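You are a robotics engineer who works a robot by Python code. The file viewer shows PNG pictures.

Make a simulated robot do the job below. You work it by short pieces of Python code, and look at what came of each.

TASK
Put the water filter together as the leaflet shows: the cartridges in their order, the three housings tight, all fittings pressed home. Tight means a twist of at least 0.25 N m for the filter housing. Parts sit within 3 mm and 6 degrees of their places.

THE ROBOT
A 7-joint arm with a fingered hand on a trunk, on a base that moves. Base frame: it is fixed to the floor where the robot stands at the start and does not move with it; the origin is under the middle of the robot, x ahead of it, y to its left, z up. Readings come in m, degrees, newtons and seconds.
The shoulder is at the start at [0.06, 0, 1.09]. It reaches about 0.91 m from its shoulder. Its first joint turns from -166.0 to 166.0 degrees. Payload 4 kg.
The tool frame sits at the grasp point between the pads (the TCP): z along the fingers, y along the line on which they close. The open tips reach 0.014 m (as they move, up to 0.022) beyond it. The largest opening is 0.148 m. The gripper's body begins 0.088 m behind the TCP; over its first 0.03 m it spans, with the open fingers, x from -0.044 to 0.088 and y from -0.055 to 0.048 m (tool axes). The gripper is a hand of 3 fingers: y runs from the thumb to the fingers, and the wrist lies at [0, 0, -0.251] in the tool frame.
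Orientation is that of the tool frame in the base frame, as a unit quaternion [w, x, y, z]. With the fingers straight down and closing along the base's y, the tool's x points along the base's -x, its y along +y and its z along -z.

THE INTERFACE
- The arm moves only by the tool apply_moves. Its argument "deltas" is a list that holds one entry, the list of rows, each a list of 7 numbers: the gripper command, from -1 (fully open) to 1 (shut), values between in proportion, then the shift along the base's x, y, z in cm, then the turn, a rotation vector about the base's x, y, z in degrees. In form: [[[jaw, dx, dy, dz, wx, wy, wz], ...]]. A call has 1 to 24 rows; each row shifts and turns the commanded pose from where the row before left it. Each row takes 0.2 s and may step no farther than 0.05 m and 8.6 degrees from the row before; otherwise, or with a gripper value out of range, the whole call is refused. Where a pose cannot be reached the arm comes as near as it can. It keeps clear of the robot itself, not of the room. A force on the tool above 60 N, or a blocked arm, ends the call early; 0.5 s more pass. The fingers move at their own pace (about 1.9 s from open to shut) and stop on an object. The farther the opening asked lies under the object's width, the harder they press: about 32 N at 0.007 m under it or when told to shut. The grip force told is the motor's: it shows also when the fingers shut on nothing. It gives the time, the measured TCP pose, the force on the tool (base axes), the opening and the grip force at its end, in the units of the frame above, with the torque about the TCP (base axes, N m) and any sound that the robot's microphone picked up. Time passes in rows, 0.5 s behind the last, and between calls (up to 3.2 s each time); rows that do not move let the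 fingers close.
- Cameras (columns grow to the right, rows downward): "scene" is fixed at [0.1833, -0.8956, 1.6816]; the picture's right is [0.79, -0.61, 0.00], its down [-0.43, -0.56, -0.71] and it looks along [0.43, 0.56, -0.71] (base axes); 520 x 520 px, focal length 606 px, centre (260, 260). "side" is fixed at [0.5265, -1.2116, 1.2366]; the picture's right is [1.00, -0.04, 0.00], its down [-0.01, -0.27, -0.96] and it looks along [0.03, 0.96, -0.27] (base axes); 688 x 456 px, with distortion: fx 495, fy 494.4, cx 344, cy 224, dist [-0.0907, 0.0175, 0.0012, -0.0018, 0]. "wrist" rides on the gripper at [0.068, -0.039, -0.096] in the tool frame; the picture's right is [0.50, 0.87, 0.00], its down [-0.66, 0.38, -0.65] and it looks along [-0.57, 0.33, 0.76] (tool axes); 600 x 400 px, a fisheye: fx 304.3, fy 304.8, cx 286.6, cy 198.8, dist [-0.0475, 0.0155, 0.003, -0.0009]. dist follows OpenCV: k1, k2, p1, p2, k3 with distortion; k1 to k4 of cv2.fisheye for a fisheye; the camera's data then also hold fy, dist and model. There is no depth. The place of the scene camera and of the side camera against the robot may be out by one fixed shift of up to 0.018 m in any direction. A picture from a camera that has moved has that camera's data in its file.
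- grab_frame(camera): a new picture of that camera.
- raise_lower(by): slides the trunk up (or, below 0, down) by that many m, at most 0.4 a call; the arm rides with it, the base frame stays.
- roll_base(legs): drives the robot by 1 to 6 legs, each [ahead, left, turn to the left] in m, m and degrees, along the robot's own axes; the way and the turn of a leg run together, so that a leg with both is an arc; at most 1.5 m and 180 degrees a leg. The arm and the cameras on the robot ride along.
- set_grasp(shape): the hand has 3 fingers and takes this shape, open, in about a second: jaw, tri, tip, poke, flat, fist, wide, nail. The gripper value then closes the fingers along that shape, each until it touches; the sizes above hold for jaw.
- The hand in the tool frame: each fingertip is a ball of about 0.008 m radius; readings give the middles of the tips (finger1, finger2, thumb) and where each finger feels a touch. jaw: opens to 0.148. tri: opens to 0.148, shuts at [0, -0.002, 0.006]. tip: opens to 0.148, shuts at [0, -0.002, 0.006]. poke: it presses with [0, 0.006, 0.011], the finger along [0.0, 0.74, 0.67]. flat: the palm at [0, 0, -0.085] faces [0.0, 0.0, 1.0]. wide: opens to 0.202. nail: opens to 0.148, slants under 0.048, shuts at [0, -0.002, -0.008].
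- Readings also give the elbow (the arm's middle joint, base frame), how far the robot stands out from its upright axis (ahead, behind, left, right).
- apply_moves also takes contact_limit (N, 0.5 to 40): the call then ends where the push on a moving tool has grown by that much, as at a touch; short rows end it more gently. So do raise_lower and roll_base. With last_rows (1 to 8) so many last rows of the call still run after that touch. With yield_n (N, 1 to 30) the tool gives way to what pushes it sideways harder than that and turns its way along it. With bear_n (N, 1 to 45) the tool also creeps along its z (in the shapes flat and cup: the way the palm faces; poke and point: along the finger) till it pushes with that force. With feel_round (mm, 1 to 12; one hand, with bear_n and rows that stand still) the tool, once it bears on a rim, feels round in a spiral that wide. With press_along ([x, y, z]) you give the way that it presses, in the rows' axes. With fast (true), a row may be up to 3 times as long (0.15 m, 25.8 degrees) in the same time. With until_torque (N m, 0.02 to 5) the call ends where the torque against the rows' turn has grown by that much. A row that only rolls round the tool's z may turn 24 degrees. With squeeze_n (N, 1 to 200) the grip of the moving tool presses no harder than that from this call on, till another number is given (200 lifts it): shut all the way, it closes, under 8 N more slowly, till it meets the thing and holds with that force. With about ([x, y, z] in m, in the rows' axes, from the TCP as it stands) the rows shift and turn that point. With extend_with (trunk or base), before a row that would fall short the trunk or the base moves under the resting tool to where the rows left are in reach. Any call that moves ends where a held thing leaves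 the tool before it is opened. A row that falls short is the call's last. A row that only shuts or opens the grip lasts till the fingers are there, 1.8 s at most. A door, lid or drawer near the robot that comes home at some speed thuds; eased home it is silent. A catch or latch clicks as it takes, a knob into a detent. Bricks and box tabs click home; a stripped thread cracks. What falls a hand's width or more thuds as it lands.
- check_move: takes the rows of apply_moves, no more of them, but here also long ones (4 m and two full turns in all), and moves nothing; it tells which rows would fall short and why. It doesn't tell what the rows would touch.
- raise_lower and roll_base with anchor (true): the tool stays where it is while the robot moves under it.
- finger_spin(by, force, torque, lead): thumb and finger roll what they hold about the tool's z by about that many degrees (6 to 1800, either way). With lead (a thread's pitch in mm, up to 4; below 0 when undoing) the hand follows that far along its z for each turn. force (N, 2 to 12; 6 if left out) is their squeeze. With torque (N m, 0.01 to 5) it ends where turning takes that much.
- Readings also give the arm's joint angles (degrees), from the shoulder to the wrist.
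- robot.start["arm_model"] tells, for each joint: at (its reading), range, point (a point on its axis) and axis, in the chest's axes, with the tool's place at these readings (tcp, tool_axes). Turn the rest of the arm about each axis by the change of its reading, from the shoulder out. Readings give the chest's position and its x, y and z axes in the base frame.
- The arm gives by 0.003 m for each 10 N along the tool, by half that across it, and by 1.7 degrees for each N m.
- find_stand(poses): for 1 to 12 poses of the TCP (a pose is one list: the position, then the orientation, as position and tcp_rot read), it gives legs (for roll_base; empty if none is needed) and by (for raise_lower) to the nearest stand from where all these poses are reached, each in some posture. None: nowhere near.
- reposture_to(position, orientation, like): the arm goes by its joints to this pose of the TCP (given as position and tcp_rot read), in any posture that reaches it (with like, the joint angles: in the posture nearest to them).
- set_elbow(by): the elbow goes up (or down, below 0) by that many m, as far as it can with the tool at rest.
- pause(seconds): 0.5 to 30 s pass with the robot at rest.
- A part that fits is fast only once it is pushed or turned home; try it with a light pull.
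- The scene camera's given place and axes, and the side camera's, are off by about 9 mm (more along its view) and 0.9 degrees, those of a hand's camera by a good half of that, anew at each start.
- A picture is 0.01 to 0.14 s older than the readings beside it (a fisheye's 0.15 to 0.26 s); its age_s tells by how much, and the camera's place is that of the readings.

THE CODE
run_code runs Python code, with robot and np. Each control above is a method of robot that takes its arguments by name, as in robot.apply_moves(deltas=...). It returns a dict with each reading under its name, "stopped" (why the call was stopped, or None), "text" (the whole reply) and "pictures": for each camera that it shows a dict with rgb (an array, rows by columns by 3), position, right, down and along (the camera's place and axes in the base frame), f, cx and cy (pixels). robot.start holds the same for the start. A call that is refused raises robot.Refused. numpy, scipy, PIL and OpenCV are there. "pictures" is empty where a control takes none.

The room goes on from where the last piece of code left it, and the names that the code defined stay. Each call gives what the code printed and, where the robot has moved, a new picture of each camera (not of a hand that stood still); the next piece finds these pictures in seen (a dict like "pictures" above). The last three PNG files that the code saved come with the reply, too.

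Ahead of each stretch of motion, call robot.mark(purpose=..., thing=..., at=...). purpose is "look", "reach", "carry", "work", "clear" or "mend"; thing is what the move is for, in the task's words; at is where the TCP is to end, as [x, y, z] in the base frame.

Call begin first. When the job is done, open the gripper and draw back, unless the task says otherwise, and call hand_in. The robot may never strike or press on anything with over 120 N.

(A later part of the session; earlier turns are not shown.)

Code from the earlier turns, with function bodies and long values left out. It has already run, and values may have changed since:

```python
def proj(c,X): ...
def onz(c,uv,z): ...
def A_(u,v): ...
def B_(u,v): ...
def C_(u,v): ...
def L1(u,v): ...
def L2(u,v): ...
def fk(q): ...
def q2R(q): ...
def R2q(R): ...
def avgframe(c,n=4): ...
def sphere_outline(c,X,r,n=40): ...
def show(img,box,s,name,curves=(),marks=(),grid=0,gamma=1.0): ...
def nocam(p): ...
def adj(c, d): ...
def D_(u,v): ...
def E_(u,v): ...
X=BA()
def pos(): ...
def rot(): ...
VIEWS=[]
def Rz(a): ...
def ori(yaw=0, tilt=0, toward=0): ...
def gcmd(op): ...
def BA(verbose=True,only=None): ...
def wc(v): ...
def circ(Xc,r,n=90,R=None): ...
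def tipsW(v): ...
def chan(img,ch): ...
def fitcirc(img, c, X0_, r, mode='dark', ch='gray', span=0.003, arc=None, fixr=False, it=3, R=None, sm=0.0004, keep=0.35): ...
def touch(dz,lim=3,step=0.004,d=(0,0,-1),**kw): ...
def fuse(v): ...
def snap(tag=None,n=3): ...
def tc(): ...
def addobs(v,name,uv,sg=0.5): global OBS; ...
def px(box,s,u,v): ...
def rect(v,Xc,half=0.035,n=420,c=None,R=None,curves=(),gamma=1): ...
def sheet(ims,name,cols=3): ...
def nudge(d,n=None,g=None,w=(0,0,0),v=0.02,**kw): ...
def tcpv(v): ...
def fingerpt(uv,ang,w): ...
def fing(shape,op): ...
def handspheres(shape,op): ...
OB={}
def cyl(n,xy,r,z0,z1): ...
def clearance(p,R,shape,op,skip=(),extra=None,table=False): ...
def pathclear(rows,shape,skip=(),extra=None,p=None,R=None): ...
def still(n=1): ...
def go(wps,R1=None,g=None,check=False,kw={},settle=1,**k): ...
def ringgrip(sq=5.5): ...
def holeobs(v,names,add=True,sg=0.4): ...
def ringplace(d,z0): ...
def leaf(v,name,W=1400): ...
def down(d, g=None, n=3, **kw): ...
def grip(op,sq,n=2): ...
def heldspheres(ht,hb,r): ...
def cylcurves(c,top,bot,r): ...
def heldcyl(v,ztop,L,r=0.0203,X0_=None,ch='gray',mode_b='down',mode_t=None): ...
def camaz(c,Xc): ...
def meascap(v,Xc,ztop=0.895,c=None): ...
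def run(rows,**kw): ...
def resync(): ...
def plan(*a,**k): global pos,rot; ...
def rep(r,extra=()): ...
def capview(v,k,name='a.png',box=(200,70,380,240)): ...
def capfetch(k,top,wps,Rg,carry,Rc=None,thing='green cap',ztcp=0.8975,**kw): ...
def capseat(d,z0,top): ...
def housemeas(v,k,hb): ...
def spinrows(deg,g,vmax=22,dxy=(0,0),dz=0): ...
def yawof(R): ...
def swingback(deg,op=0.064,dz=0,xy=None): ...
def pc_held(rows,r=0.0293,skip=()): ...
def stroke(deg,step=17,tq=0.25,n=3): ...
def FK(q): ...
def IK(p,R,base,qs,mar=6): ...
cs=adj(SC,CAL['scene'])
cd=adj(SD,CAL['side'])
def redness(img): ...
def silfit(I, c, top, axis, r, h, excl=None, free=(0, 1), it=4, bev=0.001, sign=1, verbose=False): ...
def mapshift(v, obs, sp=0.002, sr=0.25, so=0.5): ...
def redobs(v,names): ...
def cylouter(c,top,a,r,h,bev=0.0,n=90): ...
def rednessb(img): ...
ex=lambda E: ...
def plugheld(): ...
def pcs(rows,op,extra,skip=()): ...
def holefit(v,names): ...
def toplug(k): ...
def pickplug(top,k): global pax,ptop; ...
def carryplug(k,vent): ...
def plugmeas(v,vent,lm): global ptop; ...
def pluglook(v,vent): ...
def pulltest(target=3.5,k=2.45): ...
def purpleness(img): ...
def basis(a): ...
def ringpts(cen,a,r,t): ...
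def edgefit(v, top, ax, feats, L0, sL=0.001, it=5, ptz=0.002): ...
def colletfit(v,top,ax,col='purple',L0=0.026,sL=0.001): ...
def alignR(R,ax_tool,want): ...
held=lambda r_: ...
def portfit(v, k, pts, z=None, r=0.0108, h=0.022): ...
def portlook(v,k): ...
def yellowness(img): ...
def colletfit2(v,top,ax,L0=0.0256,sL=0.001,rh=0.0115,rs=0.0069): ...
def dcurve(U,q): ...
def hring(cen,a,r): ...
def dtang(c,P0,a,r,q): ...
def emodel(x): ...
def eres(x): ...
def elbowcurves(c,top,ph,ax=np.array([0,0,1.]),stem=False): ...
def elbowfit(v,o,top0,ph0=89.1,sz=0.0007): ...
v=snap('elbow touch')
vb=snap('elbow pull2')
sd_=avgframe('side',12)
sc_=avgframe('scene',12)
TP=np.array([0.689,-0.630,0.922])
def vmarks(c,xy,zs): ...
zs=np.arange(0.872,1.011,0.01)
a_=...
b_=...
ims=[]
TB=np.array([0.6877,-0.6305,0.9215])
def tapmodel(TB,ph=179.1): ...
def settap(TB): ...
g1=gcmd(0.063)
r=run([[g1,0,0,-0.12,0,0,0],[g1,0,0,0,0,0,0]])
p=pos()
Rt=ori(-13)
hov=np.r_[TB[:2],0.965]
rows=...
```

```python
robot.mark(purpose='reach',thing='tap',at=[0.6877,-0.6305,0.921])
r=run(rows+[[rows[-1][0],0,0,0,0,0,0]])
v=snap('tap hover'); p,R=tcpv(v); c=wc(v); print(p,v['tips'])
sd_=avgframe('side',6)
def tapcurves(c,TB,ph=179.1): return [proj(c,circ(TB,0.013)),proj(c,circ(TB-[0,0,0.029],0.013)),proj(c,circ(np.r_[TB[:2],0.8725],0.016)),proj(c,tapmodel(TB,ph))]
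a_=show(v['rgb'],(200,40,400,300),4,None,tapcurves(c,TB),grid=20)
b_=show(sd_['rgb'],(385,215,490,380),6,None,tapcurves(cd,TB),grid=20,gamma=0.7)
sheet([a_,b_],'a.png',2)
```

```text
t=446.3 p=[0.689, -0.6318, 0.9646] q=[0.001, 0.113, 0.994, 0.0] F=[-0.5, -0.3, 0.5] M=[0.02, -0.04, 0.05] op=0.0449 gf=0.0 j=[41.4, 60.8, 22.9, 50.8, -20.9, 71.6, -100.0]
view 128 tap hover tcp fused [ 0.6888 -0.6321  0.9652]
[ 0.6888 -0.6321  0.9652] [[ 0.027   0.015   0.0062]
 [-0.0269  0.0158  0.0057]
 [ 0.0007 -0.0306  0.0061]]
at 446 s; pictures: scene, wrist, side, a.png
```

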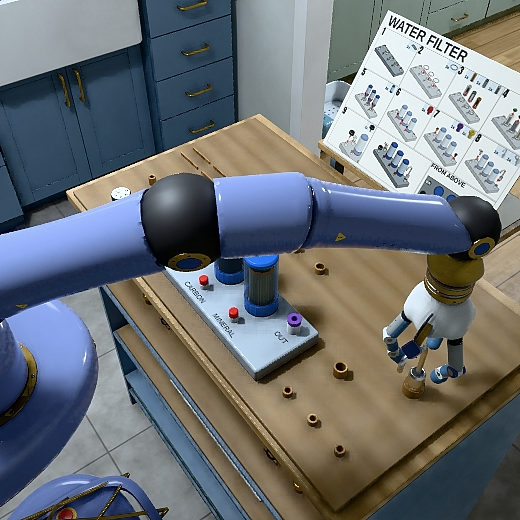

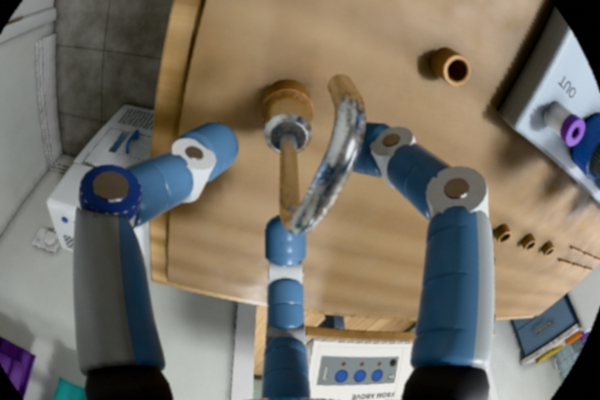

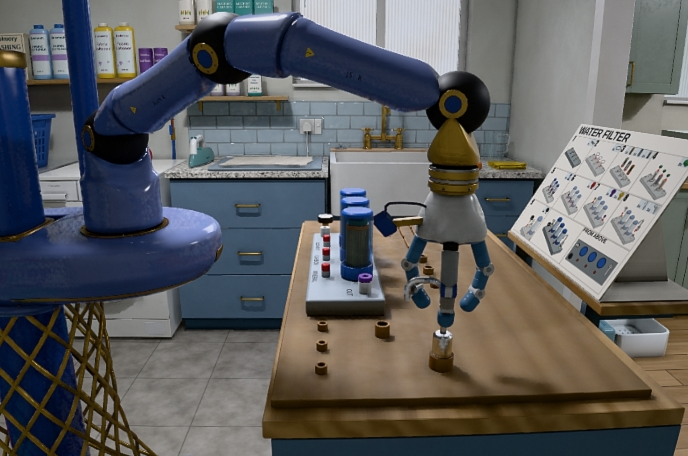

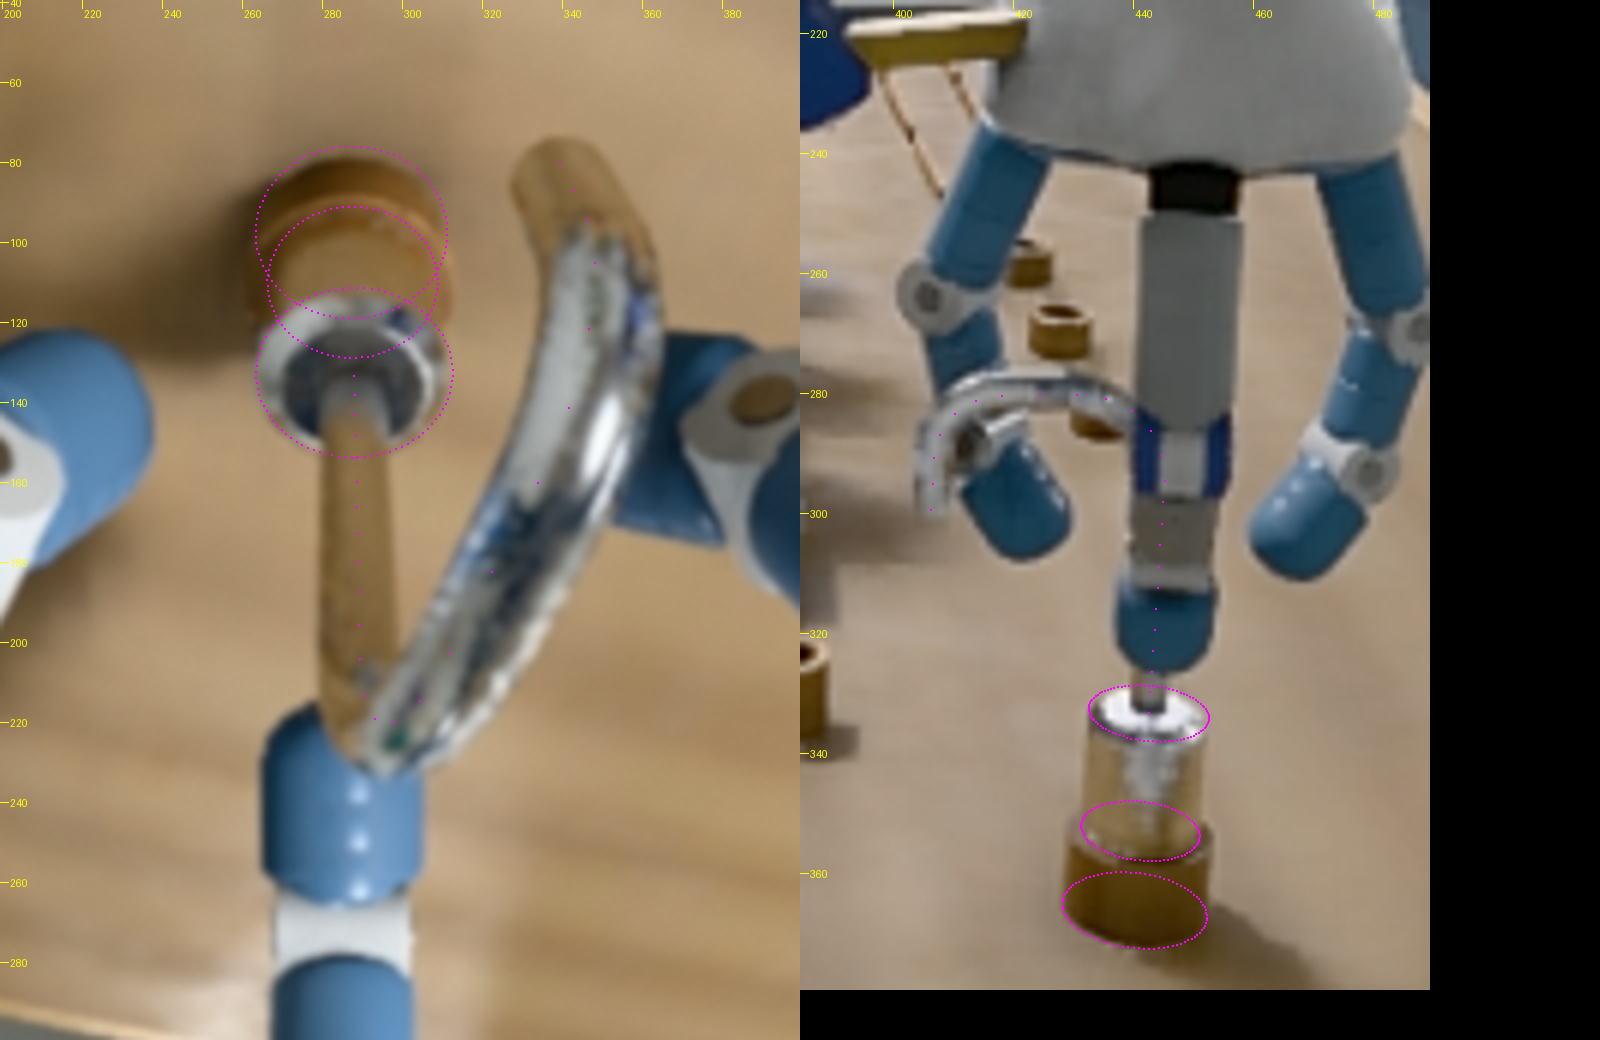

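```python
TB=np.array([0.6886,-0.6306,0.922]); tgt=np.array([0.6886,-0.6306,0.9215])
r=run(down(tgt-p,gcmd(0.038),4)+[[1,0,0,0,0,0,0]]*2,squeeze_n=18); print(r['fingertips'])
v=snap('tap gripped'); p,R=tcpv(v); c=wc(v)
sd_=avgframe('side',6)
a_=show(v['rgb'],(200,20,480,400),3,None,tapcurves(c,TB),grid=20)
b_=show(sd_['rgb'],(385,245,490,380),7,None,tapcurves(cd,TB-[0.0009,0,0.0005]),grid=20,gamma=0.7)
sheet([a_,b_],'a.png',2)
```

```text
t=448.8 p=[0.6887, -0.6292, 0.9201] q=[0.001, 0.113, 0.994, 0.0] F=[-0.4, -0.4, -0.1] M=[0.02, 0.0, -0.02] op=0.0222 gf=12.5 j=[41.4, 63.6, 22.1, 53.2, -21.5, 66.4, -99.3]
   >> mean force: [0.27, -0.17, 0.12]
   >> touch: [[0.011, 0.0067, 0.0058], [-0.0106, 0.0066, 0.0063], [0.0005, -0.0115, 0.0047]]
[[0.0151, 0.0085, 0.0052], [-0.016, 0.0093, 0.0062], [0.0002, -0.0181, 0.0042]]
view 129 tap gripped tcp fused [ 0.6881 -0.6296  0.9203]
at 449 s; pictures: scene, wrist, side, a.png
```

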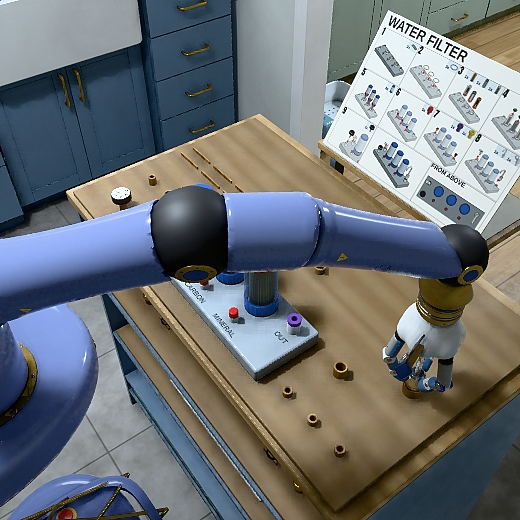

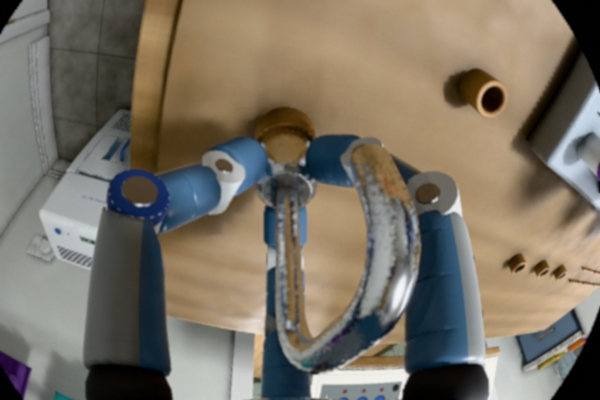

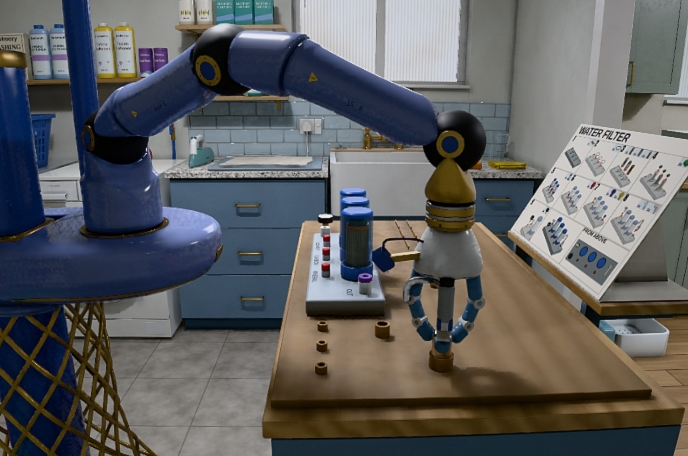

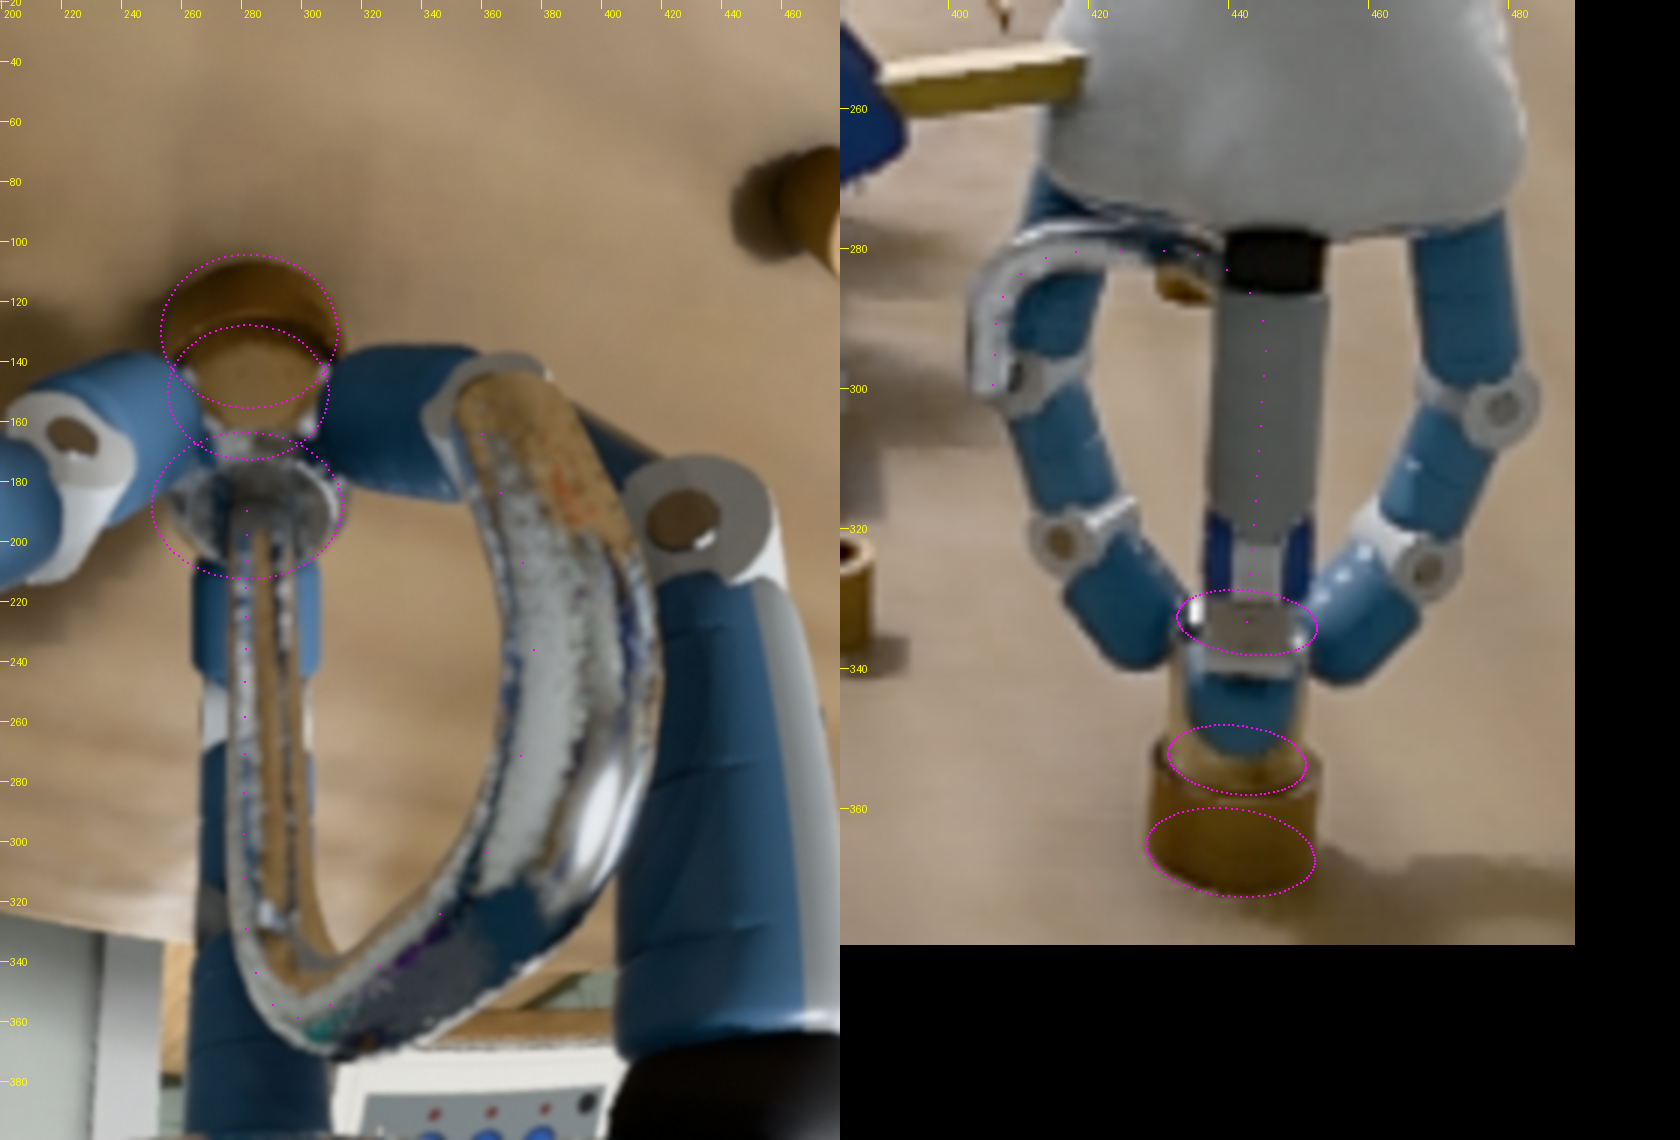

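```python
print(pos(), rot())
print(list(OB.keys()))
print(X)
```

```text
[ 0.6887 -0.6292  0.9201] [[-0.9745  0.2245  0.002 ]
 [ 0.2245  0.9745 -0.0002]
 [-0.002   0.0002 -1.    ]]
['v1', 'v2', 'v3', 'portIN', 'portOUT', 'portG', 'gauge', 'H1', 'H1r', 'H2', 'H2r', 'H3', 'H3r', 'hold1', 'hold_red2', 'hold_red3', 'hold_p', 'hold_y', 'hold_e', 'nozzle', 'tapbody', 'tap0', 'tap1', 'tap2', 'tap3', 'tap4', 'tap5', 'tap6', 'tap7', 'tap8', 'tap9', 'tap10', 'tap11', 'tap12', 'tap13', 'tap14', 'tap15', 'tap16', 'tap17', 'tap18', 'tap19', 'tap20', 'tap21', 'tap22', 'tap23', 'tap24']
{'black': array([ 0.6748, -0.2222,  0.9713]), 'cornerFL': array([ 0.5125, -0.084 ,  0.9004]), 'cornerFR': array([ 0.6384, -0.0855,  0.9005]), 'cornerNL': array([ 0.5046, -0.47  ,  0.9004]), 'cornerNR': array([ 0.6317, -0.4719,  0.9003]), 'elbow': array([0.632 , 0.0624, 0.9164]), 'g1': array([ 0.7459, -0.2108,  0.8935]), 'g2': array([ 0.7437, -0.2816,  0.8935]), 'g3': array([ 0.7427, -0.3508,  0.8935]), 'gauge': array([0.5409, 0.0219, 0.9169]), 'hA': array([ 0.6884, -0.1547,  0.9904]), 'hB': array([ 0.8196, -0.1759,  0.9904]), 'hC': array([ 0.8327, -0.3983,  0.9904]), 'orange': array([ 0.8963, -0.2083,  0.9713]), 'portG': array([ 0.5376, -0.1115,  0.9237]), 'portIN': array([ 0.6079, -0.1132,  0.9238]), 'portOUT': array([ 0.6016, -0.4428,  0.9238]), 'post1': array([ 0.5966, -0.1878,  0.9282]), 'post2': array([ 0.5943, -0.2781,  0.9281]), 'post3': array([ 0.5928, -0.368 ,  0.9281]), 'purple': array([ 0.6196, -0.538 ,  0.8998]), 'r1': array([0.8594, 0.0418, 0.8737]), 'r2': array([ 0.6833, -0.336 ,  0.8737]), 'r3': array([ 0.7347, -0.4326,  0.8737]), 'red1': array([ 0.5301, -0.5158,  0.8953]), 'red2': array([ 0.5293, -0.5758,  0.8954]), 'red3': array([ 0.5281, -0.6356,  0.8954]), 'tabFL': array([0.4759, 0.1687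, 0.8596]), 'tabNL': array([ 0.4602, -0.7186,  0.8596]), 'tapbody': array([ 0.6875, -0.6302,  0.9214]), 'taptip': array([ 0.6376, -0.6292,  0.9703]), 'v1': array([ 0.5403, -0.1871,  0.9136]), 'v2': array([ 0.5388, -0.2772,  0.9136]), 'v3': array([ 0.5373, -0.3669,  0.9136]), 'white': array([ 0.9225, -0.3146,  0.9712]), 'yellow': array([ 0.6297, -0.0084,  0.8993]), 'top3': array([ 0.5929, -0.3679,  1.001 ]), 'top2': array([ 0.5944, -0.2779,  1.001 ]), 'top1': array([ 0.5972, -0.1879,  1.001 ])}
at 449 s; pictures: none, as the robot has not moved
```

```python
w=avgframe('wrist',3); s_=avgframe('side',4); c_=avgframe('scene',4)
show(w['rgb'],(0,0,600,400),2,'a.png'); show(s_['rgb'],(150,130,600,456),3,'b.png',gamma=0.8); show(c_['rgb'],(0,0,520,520),2.4,'c.png')
```

```text
at 449 s; pictures: a.png, b.png, c.png
```

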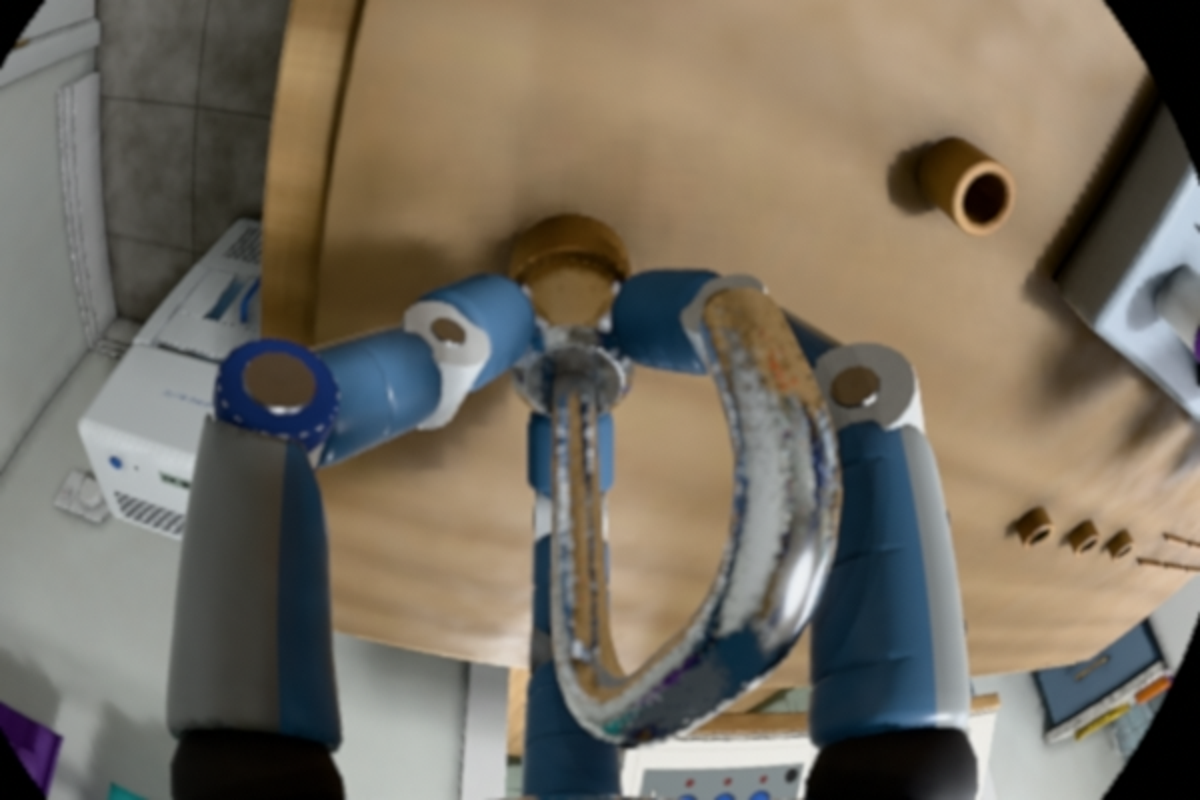

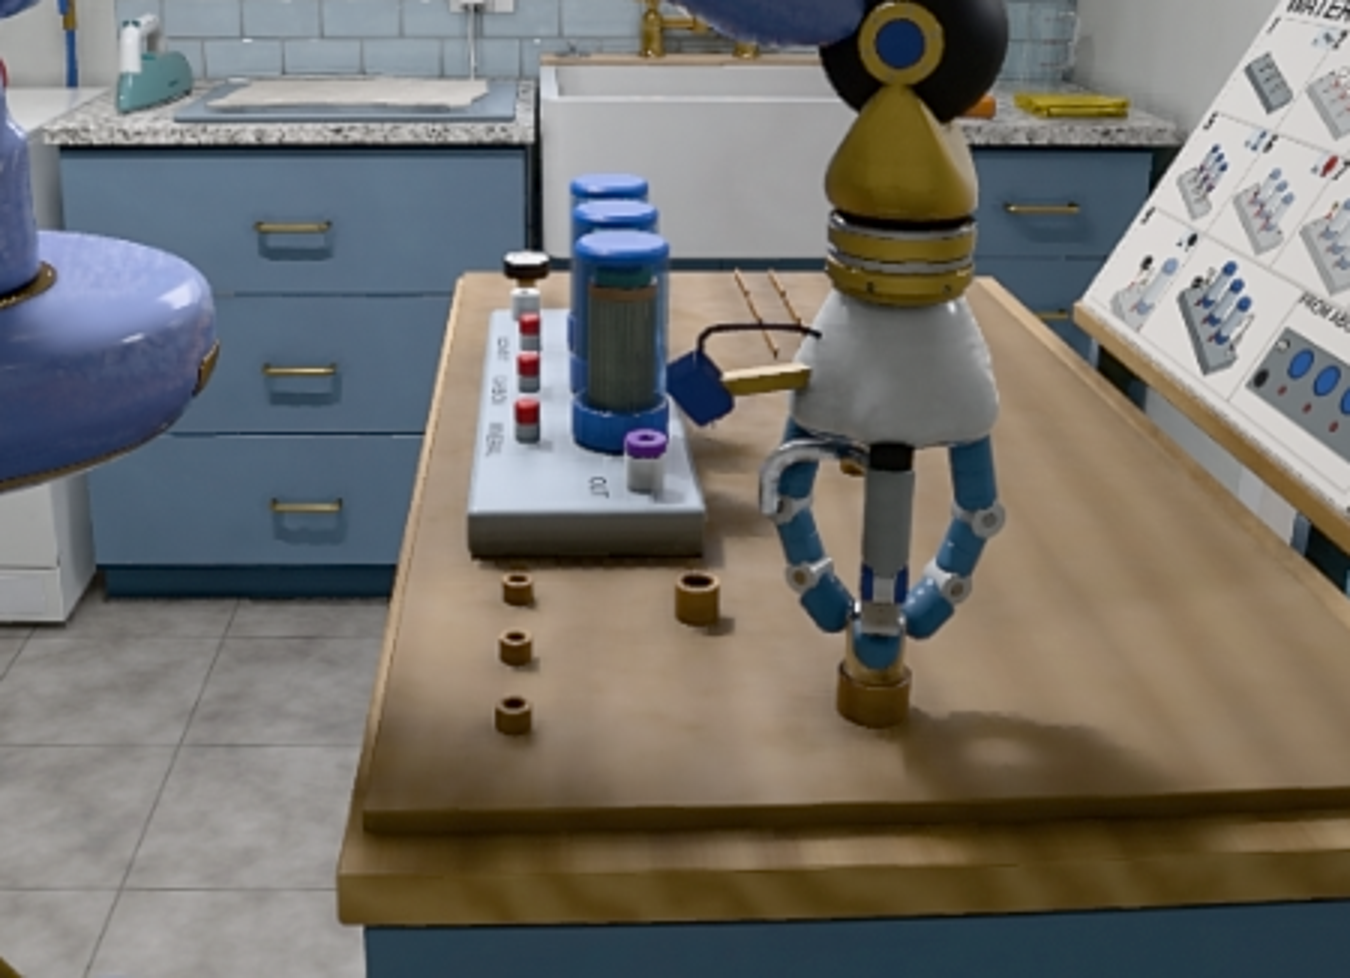

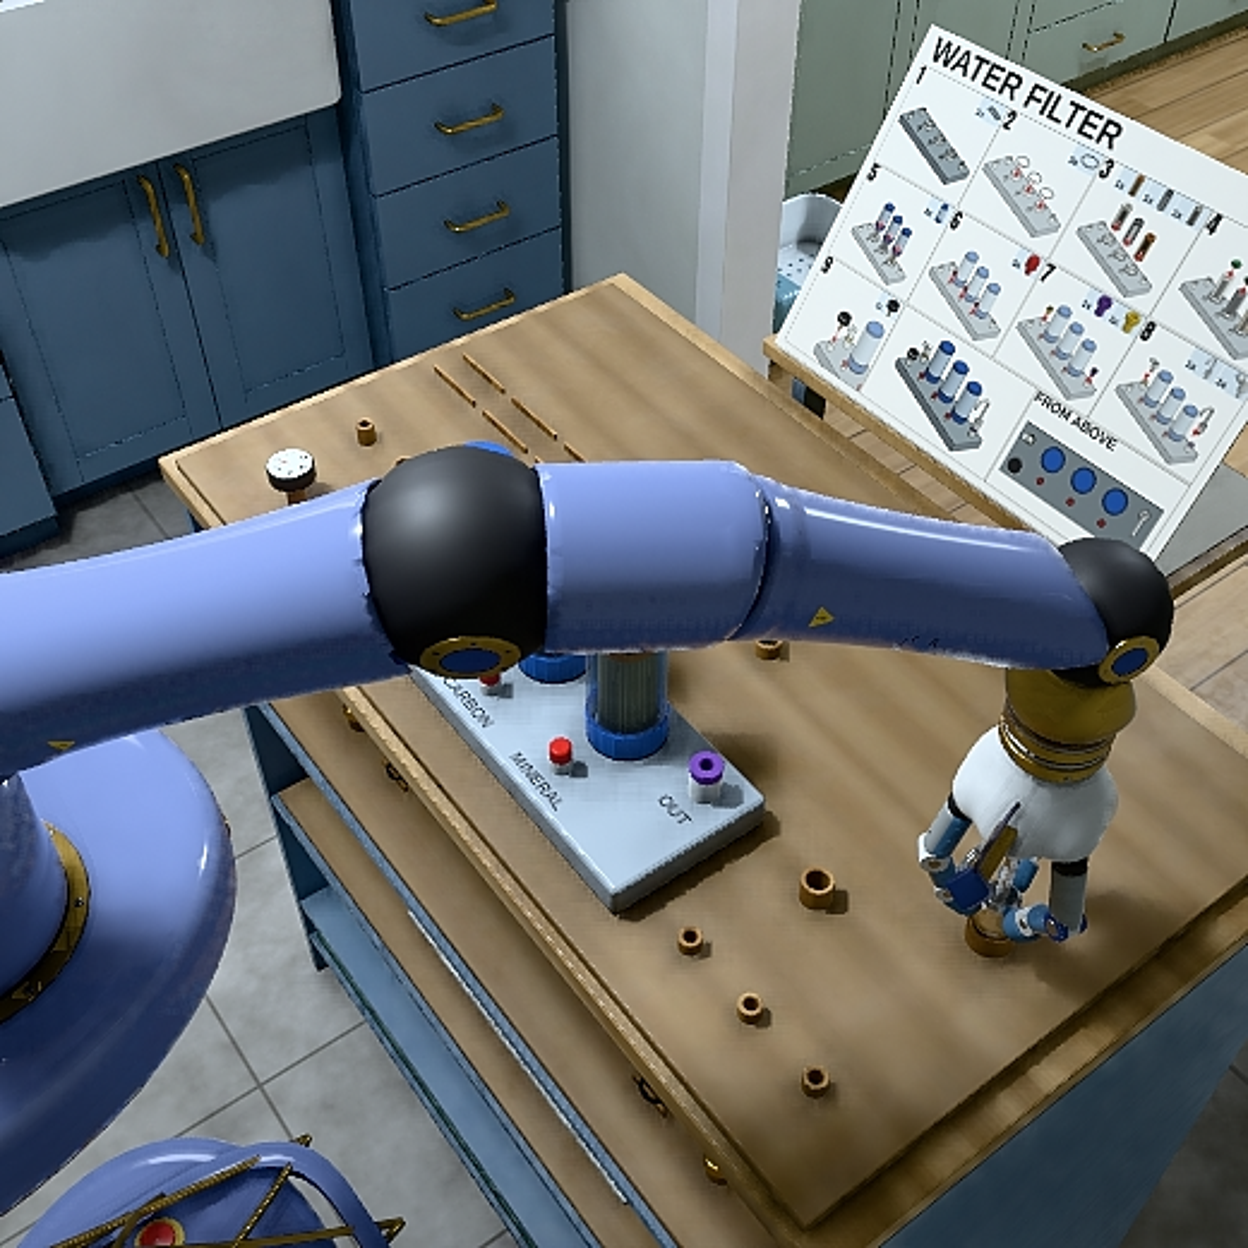

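```python
for k in [k for k in OB if k.startswith('tap')]: OB.pop(k)
print(OB['portOUT'],OB['H3'],OB['H3r'])
p0=pos().copy()
hov=np.array([0.6018,-0.4437,0.992])
rows=plan([p0+[0,0,0.082],hov+[0,0,0.004],hov],R1=Rt,blend=0.045)
ex=(np.array([[0,0,0.015],[0,0,0.028],[0,0,0.0435]]),np.array([0.013,0.013,0.004]))
print(len(rows),pathclear([[gcmd(0.024)]+r[1:] for r in rows],'tip',extra=ex))
for z in (0.992,0.975,0.96,0.955):
    for op in (0.024,0.046): print(z,op,clearance([0.6018,-0.4437,z],Rt,'tip',op,skip=('portOUT',)))
print(np.round(np.array(rows),2))
print(robot.check_move(deltas=[rows[:24]])['text'])
```

```text
(0.6015964712300244, -0.4427508009729451, 0.011, 0.902, 0.933) (0.5928473104931395, -0.3679769134725555, 0.028, 0.902, 1.0225) (0.5928473104931395, -0.3679769134725555, 0.0295, 0.902, 0.923)
10 (0.011, 'portOUT', 'held', 9)
0.992 0.024 [(0.0138, 'H3', 'f11'), (0.062, 'H3r', 'f12'), (0.075, 'plate', 'f12')]
0.992 0.046 [(0.0124, 'H3', 'f11'), (0.0595, 'H3r', 'f12'), (0.075, 'plate', 'f12')]
0.975 0.024 [(0.0102, 'H3', 'f11'), (0.0475, 'H3r', 'f12'), (0.058, 'plate', 'f12')]
0.975 0.046 [(0.0098, 'H3', 'f11'), (0.0442, 'H3r', 'f12'), (0.058, 'plate', 'f12')]
0.96 0.024 [(0.0102, 'H3', 'f11'), (0.0362, 'H3r', 'f12'), (0.043, 'plate', 'f12')]
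0.96 0.046 [(0.0098, 'H3', 'f11'), (0.032, 'H3r', 'f12'), (0.043, 'plate', 'f12')]
0.955 0.024 [(0.0102, 'H3', 'f11'), (0.0329, 'H3r', 'f12'), (0.038, 'plate', 'f12')]
0.955 0.046 [(0.0098, 'H3', 'f11'), (0.0283, 'H3r', 'f12'), (0.038, 'plate', 'f12')]
[[ 1.    0.    0.    0.97  0.    0.   -0.  ]
 [ 1.    0.01  0.    1.93  0.    0.01 -0.  ]
 [ 1.   -0.13  0.31  2.86  0.    0.01 -0.  ]
 [ 1.   -1.24  2.67  2.18  0.    0.01 -0.  ]
 [ 1.   -1.64  3.5  -0.01  0.    0.01 -0.  ]
 [ 1.   -1.64  3.5  -0.12  0.    0.01 -0.  ]
 [ 1.   -1.64  3.5  -0.12  0.    0.01 -0.  ]
 [ 1.   -1.23  2.63 -0.1   0.    0.01 -0.  ]
 [ 1.   -0.82  1.75 -0.13  0.    0.01 -0.  ]
 [ 1.   -0.33  0.7  -0.34  0.    0.   -0.  ]]
every row is in reach
fingertips at the last pose, as now bent (base frame): [[0.587, -0.431, 0.987], [0.618, -0.439, 0.987], [0.596, -0.461, 0.988]]
at 449 s; pictures: scene, wrist, side
```

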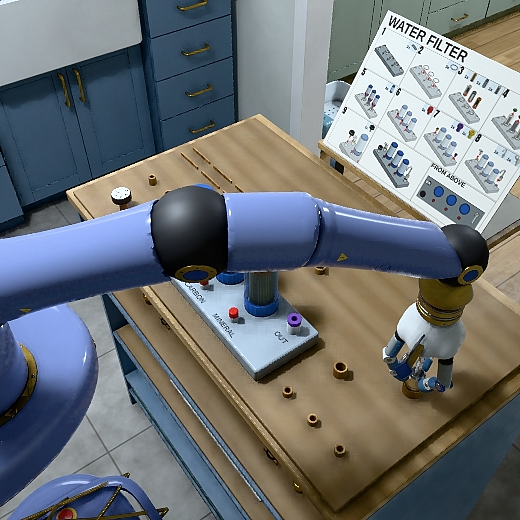

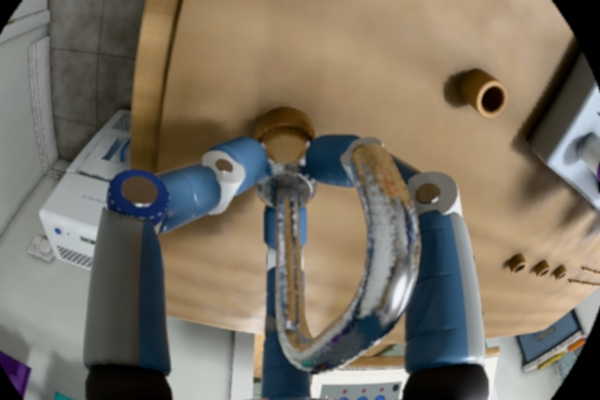

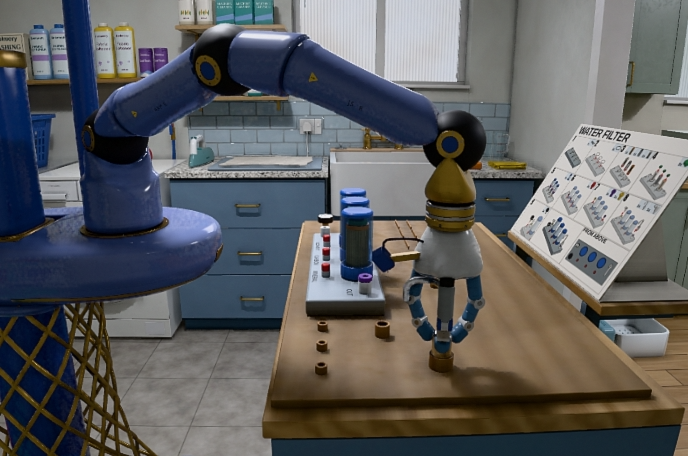

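```python
robot.mark(purpose='carry',thing='tap to the purple collet in the OUT port',at=[0.6018,-0.4437,0.962])
r=run(rows+still(1))
v=snap('tap hover')
s_=avgframe('side',8); c_=avgframe('scene',6)
uv=proj(cd,[0.6018,-0.4437,0.96])[0].astype(int); uv2=proj(cs,[0.6018,-0.4437,0.96])[0].astype(int)
PC=np.array([0.6018,-0.4437,0.932])
a_=show(v['rgb'],(235,70,335,220),6,None,[proj(wc(v),circ(PC,0.0046))],grid=10,gamma=0.8)
b_=show(s_['rgb'],(uv[0]-30,uv[1]-40,uv[0]+30,uv[1]+40),11,None,[proj(cd,circ(PC,0.011))],gamma=0.7,grid=10)
c2=show(c_['rgb'],(uv2[0]-30,uv2[1]-40,uv2[0]+30,uv2[1]+40),11,None,[proj(cs,circ(PC,0.011))],gamma=0.7,grid=10)
sheet([a_,b_,c2],'a.png',3)
```

```text
t=451.4 p=[0.6021, -0.4424, 0.9937] q=[0.0, 0.113, 0.994, 0.0] F=[-0.5, 0.0, 0.3] M=[0.02, 0.01, -0.02] op=0.0221 gf=17.6 j=[38.7, 31.6, 27.5, 101.5, -18.0, 51.3, -80.3]
   >> touch: [[0.011, 0.0069, 0.005], [-0.0115, 0.0066, 0.005], [-0.0007, -0.0118, 0.0053]]
view 130 tap hover tcp fused [ 0.6018 -0.4429  0.9936]
at 451 s; pictures: scene, wrist, side, a.png
```

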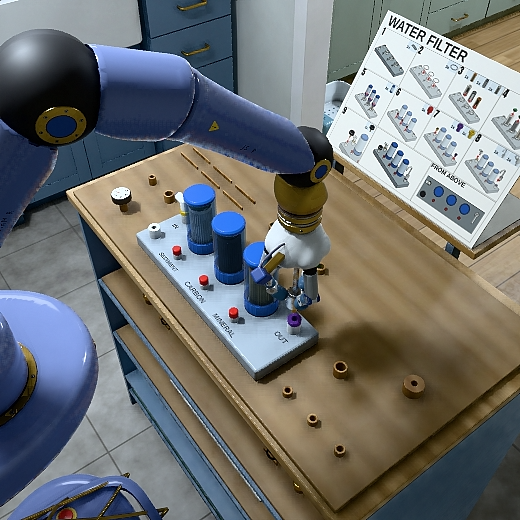

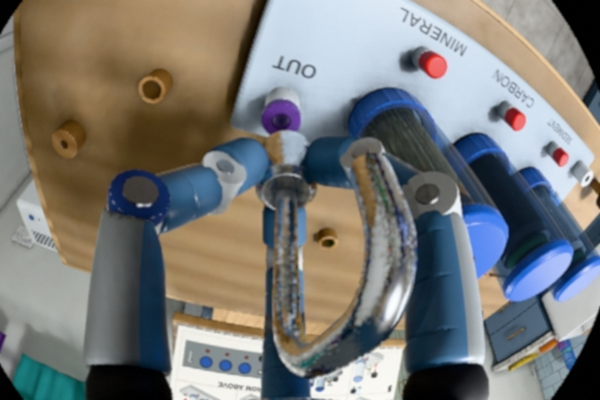

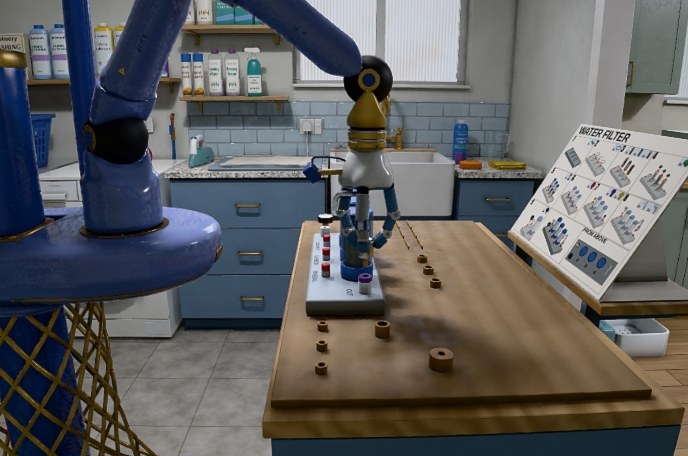

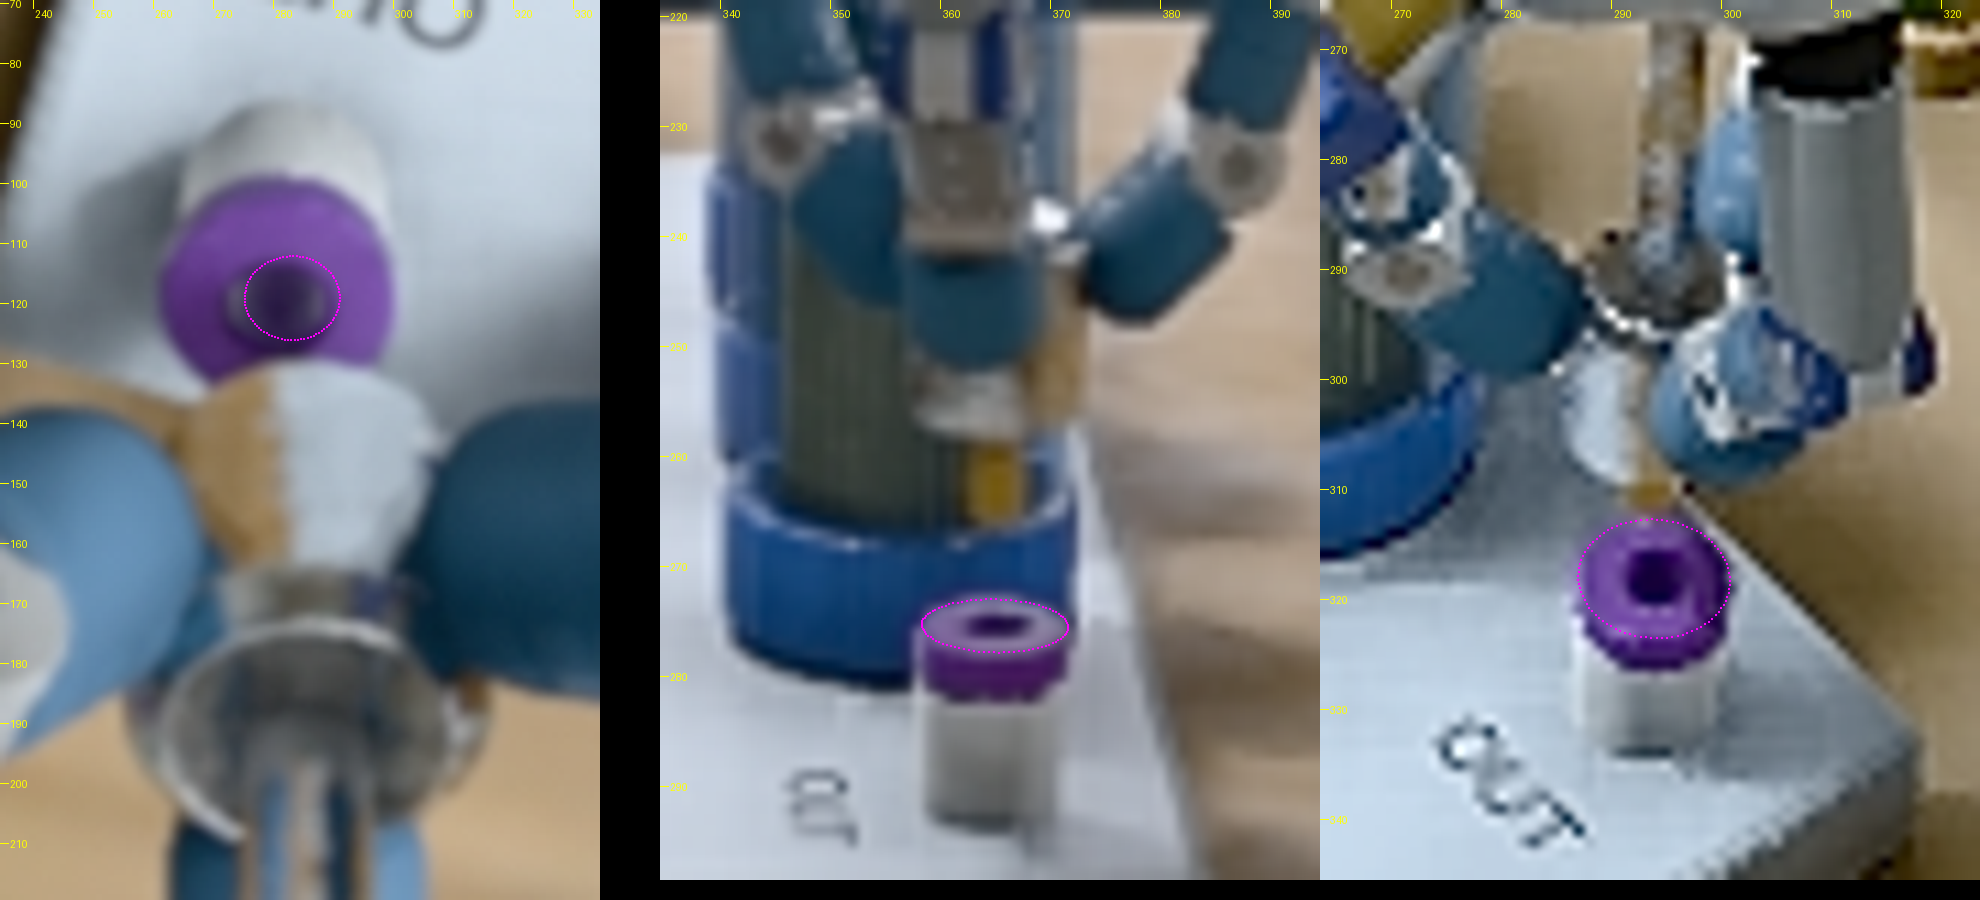

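```python
c=wc(v); pf,Rf=tcpv(v); print(pf)
# collet in wrist view
from scipy.ndimage import gaussian_filter
I=purpleness(v['rgb'])
az=camaz(c,PC)
f1=fitcirc(v['rgb'],c,PC+[0,-0.001,0],0.0046,'up',span=0.002); print('bore',f1[:3])
tp,r_,res,U,E=silfit(I,c,PC+[0,-0.001,0],[0,0,1],0.011,0.008,excl=lambda E:E[:,1]>127,free=(0,1,3)); print('collet sil',tp,r_,res)
tp2,r2,res,U2,E=silfit(I,c,PC+[0,-0.001,0],[0,0,1],0.011,0.008,excl=lambda E:E[:,1]>127,free=(0,1)); print('collet sil',tp2,r2,res)
# stem tip from side
for z in (0.945,0.947,0.949,0.962,0.964,0.966): print(z,proj(cd,[0.6018,-0.4437-0.0044,z]),proj(cd,[0.6018,-0.4437-0.013,z]))
TBn=pf+np.array([0.0,-0.0003,0.002])
cur=lambda c,TBn:[proj(c,circ(TBn,0.013)),proj(c,circ(TBn-[0,0,0.03],0.013)),proj(c,circ(TBn-[0,0,0.046],0.0044)),proj(c,tapmodel(TBn))]
a_=show(v['rgb'],(235,85,335,225),8,None,cur(c,TBn)+[U2],grid=10,gamma=0.8)
b_=show(s_['rgb'],(335,185,395,295),10,None,cur(cd,TBn),gamma=0.7,grid=10)
sheet([a_,b_],'a.png',2)
show(v['rgb'],(235,85,335,225),8,'b.png',grid=10,gamma=1.0)
```

```text
[ 0.6018 -0.4429  0.9936]
bore (array([ 0.6036, -0.4446,  0.932 ]), np.float64(0.005681936789458182), np.float64(0.10120692497046867))
collet sil [ 0.6039 -0.4445  0.932 ] 0.011034392634936758 0.19650603230437785
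collet sil [ 0.6039 -0.4445  0.932 ] 0.011 0.19807089155703908
0.945 [[365.3264 268.9215]] [[365.8021 270.7795]]
0.947 [[365.346  267.7734]] [[365.8222 269.621 ]]
0.949 [[365.3655 266.6237]] [[365.8424 268.4608]]
0.962 [[365.4925 259.1117]] [[365.9731 260.8796]]
0.964 [[365.5121 257.95  ]] [[365.9932 259.7071]]
0.966 [[365.5316 256.7867]] [[366.0133 258.533 ]]
at 451 s; pictures: a.png, b.png
```

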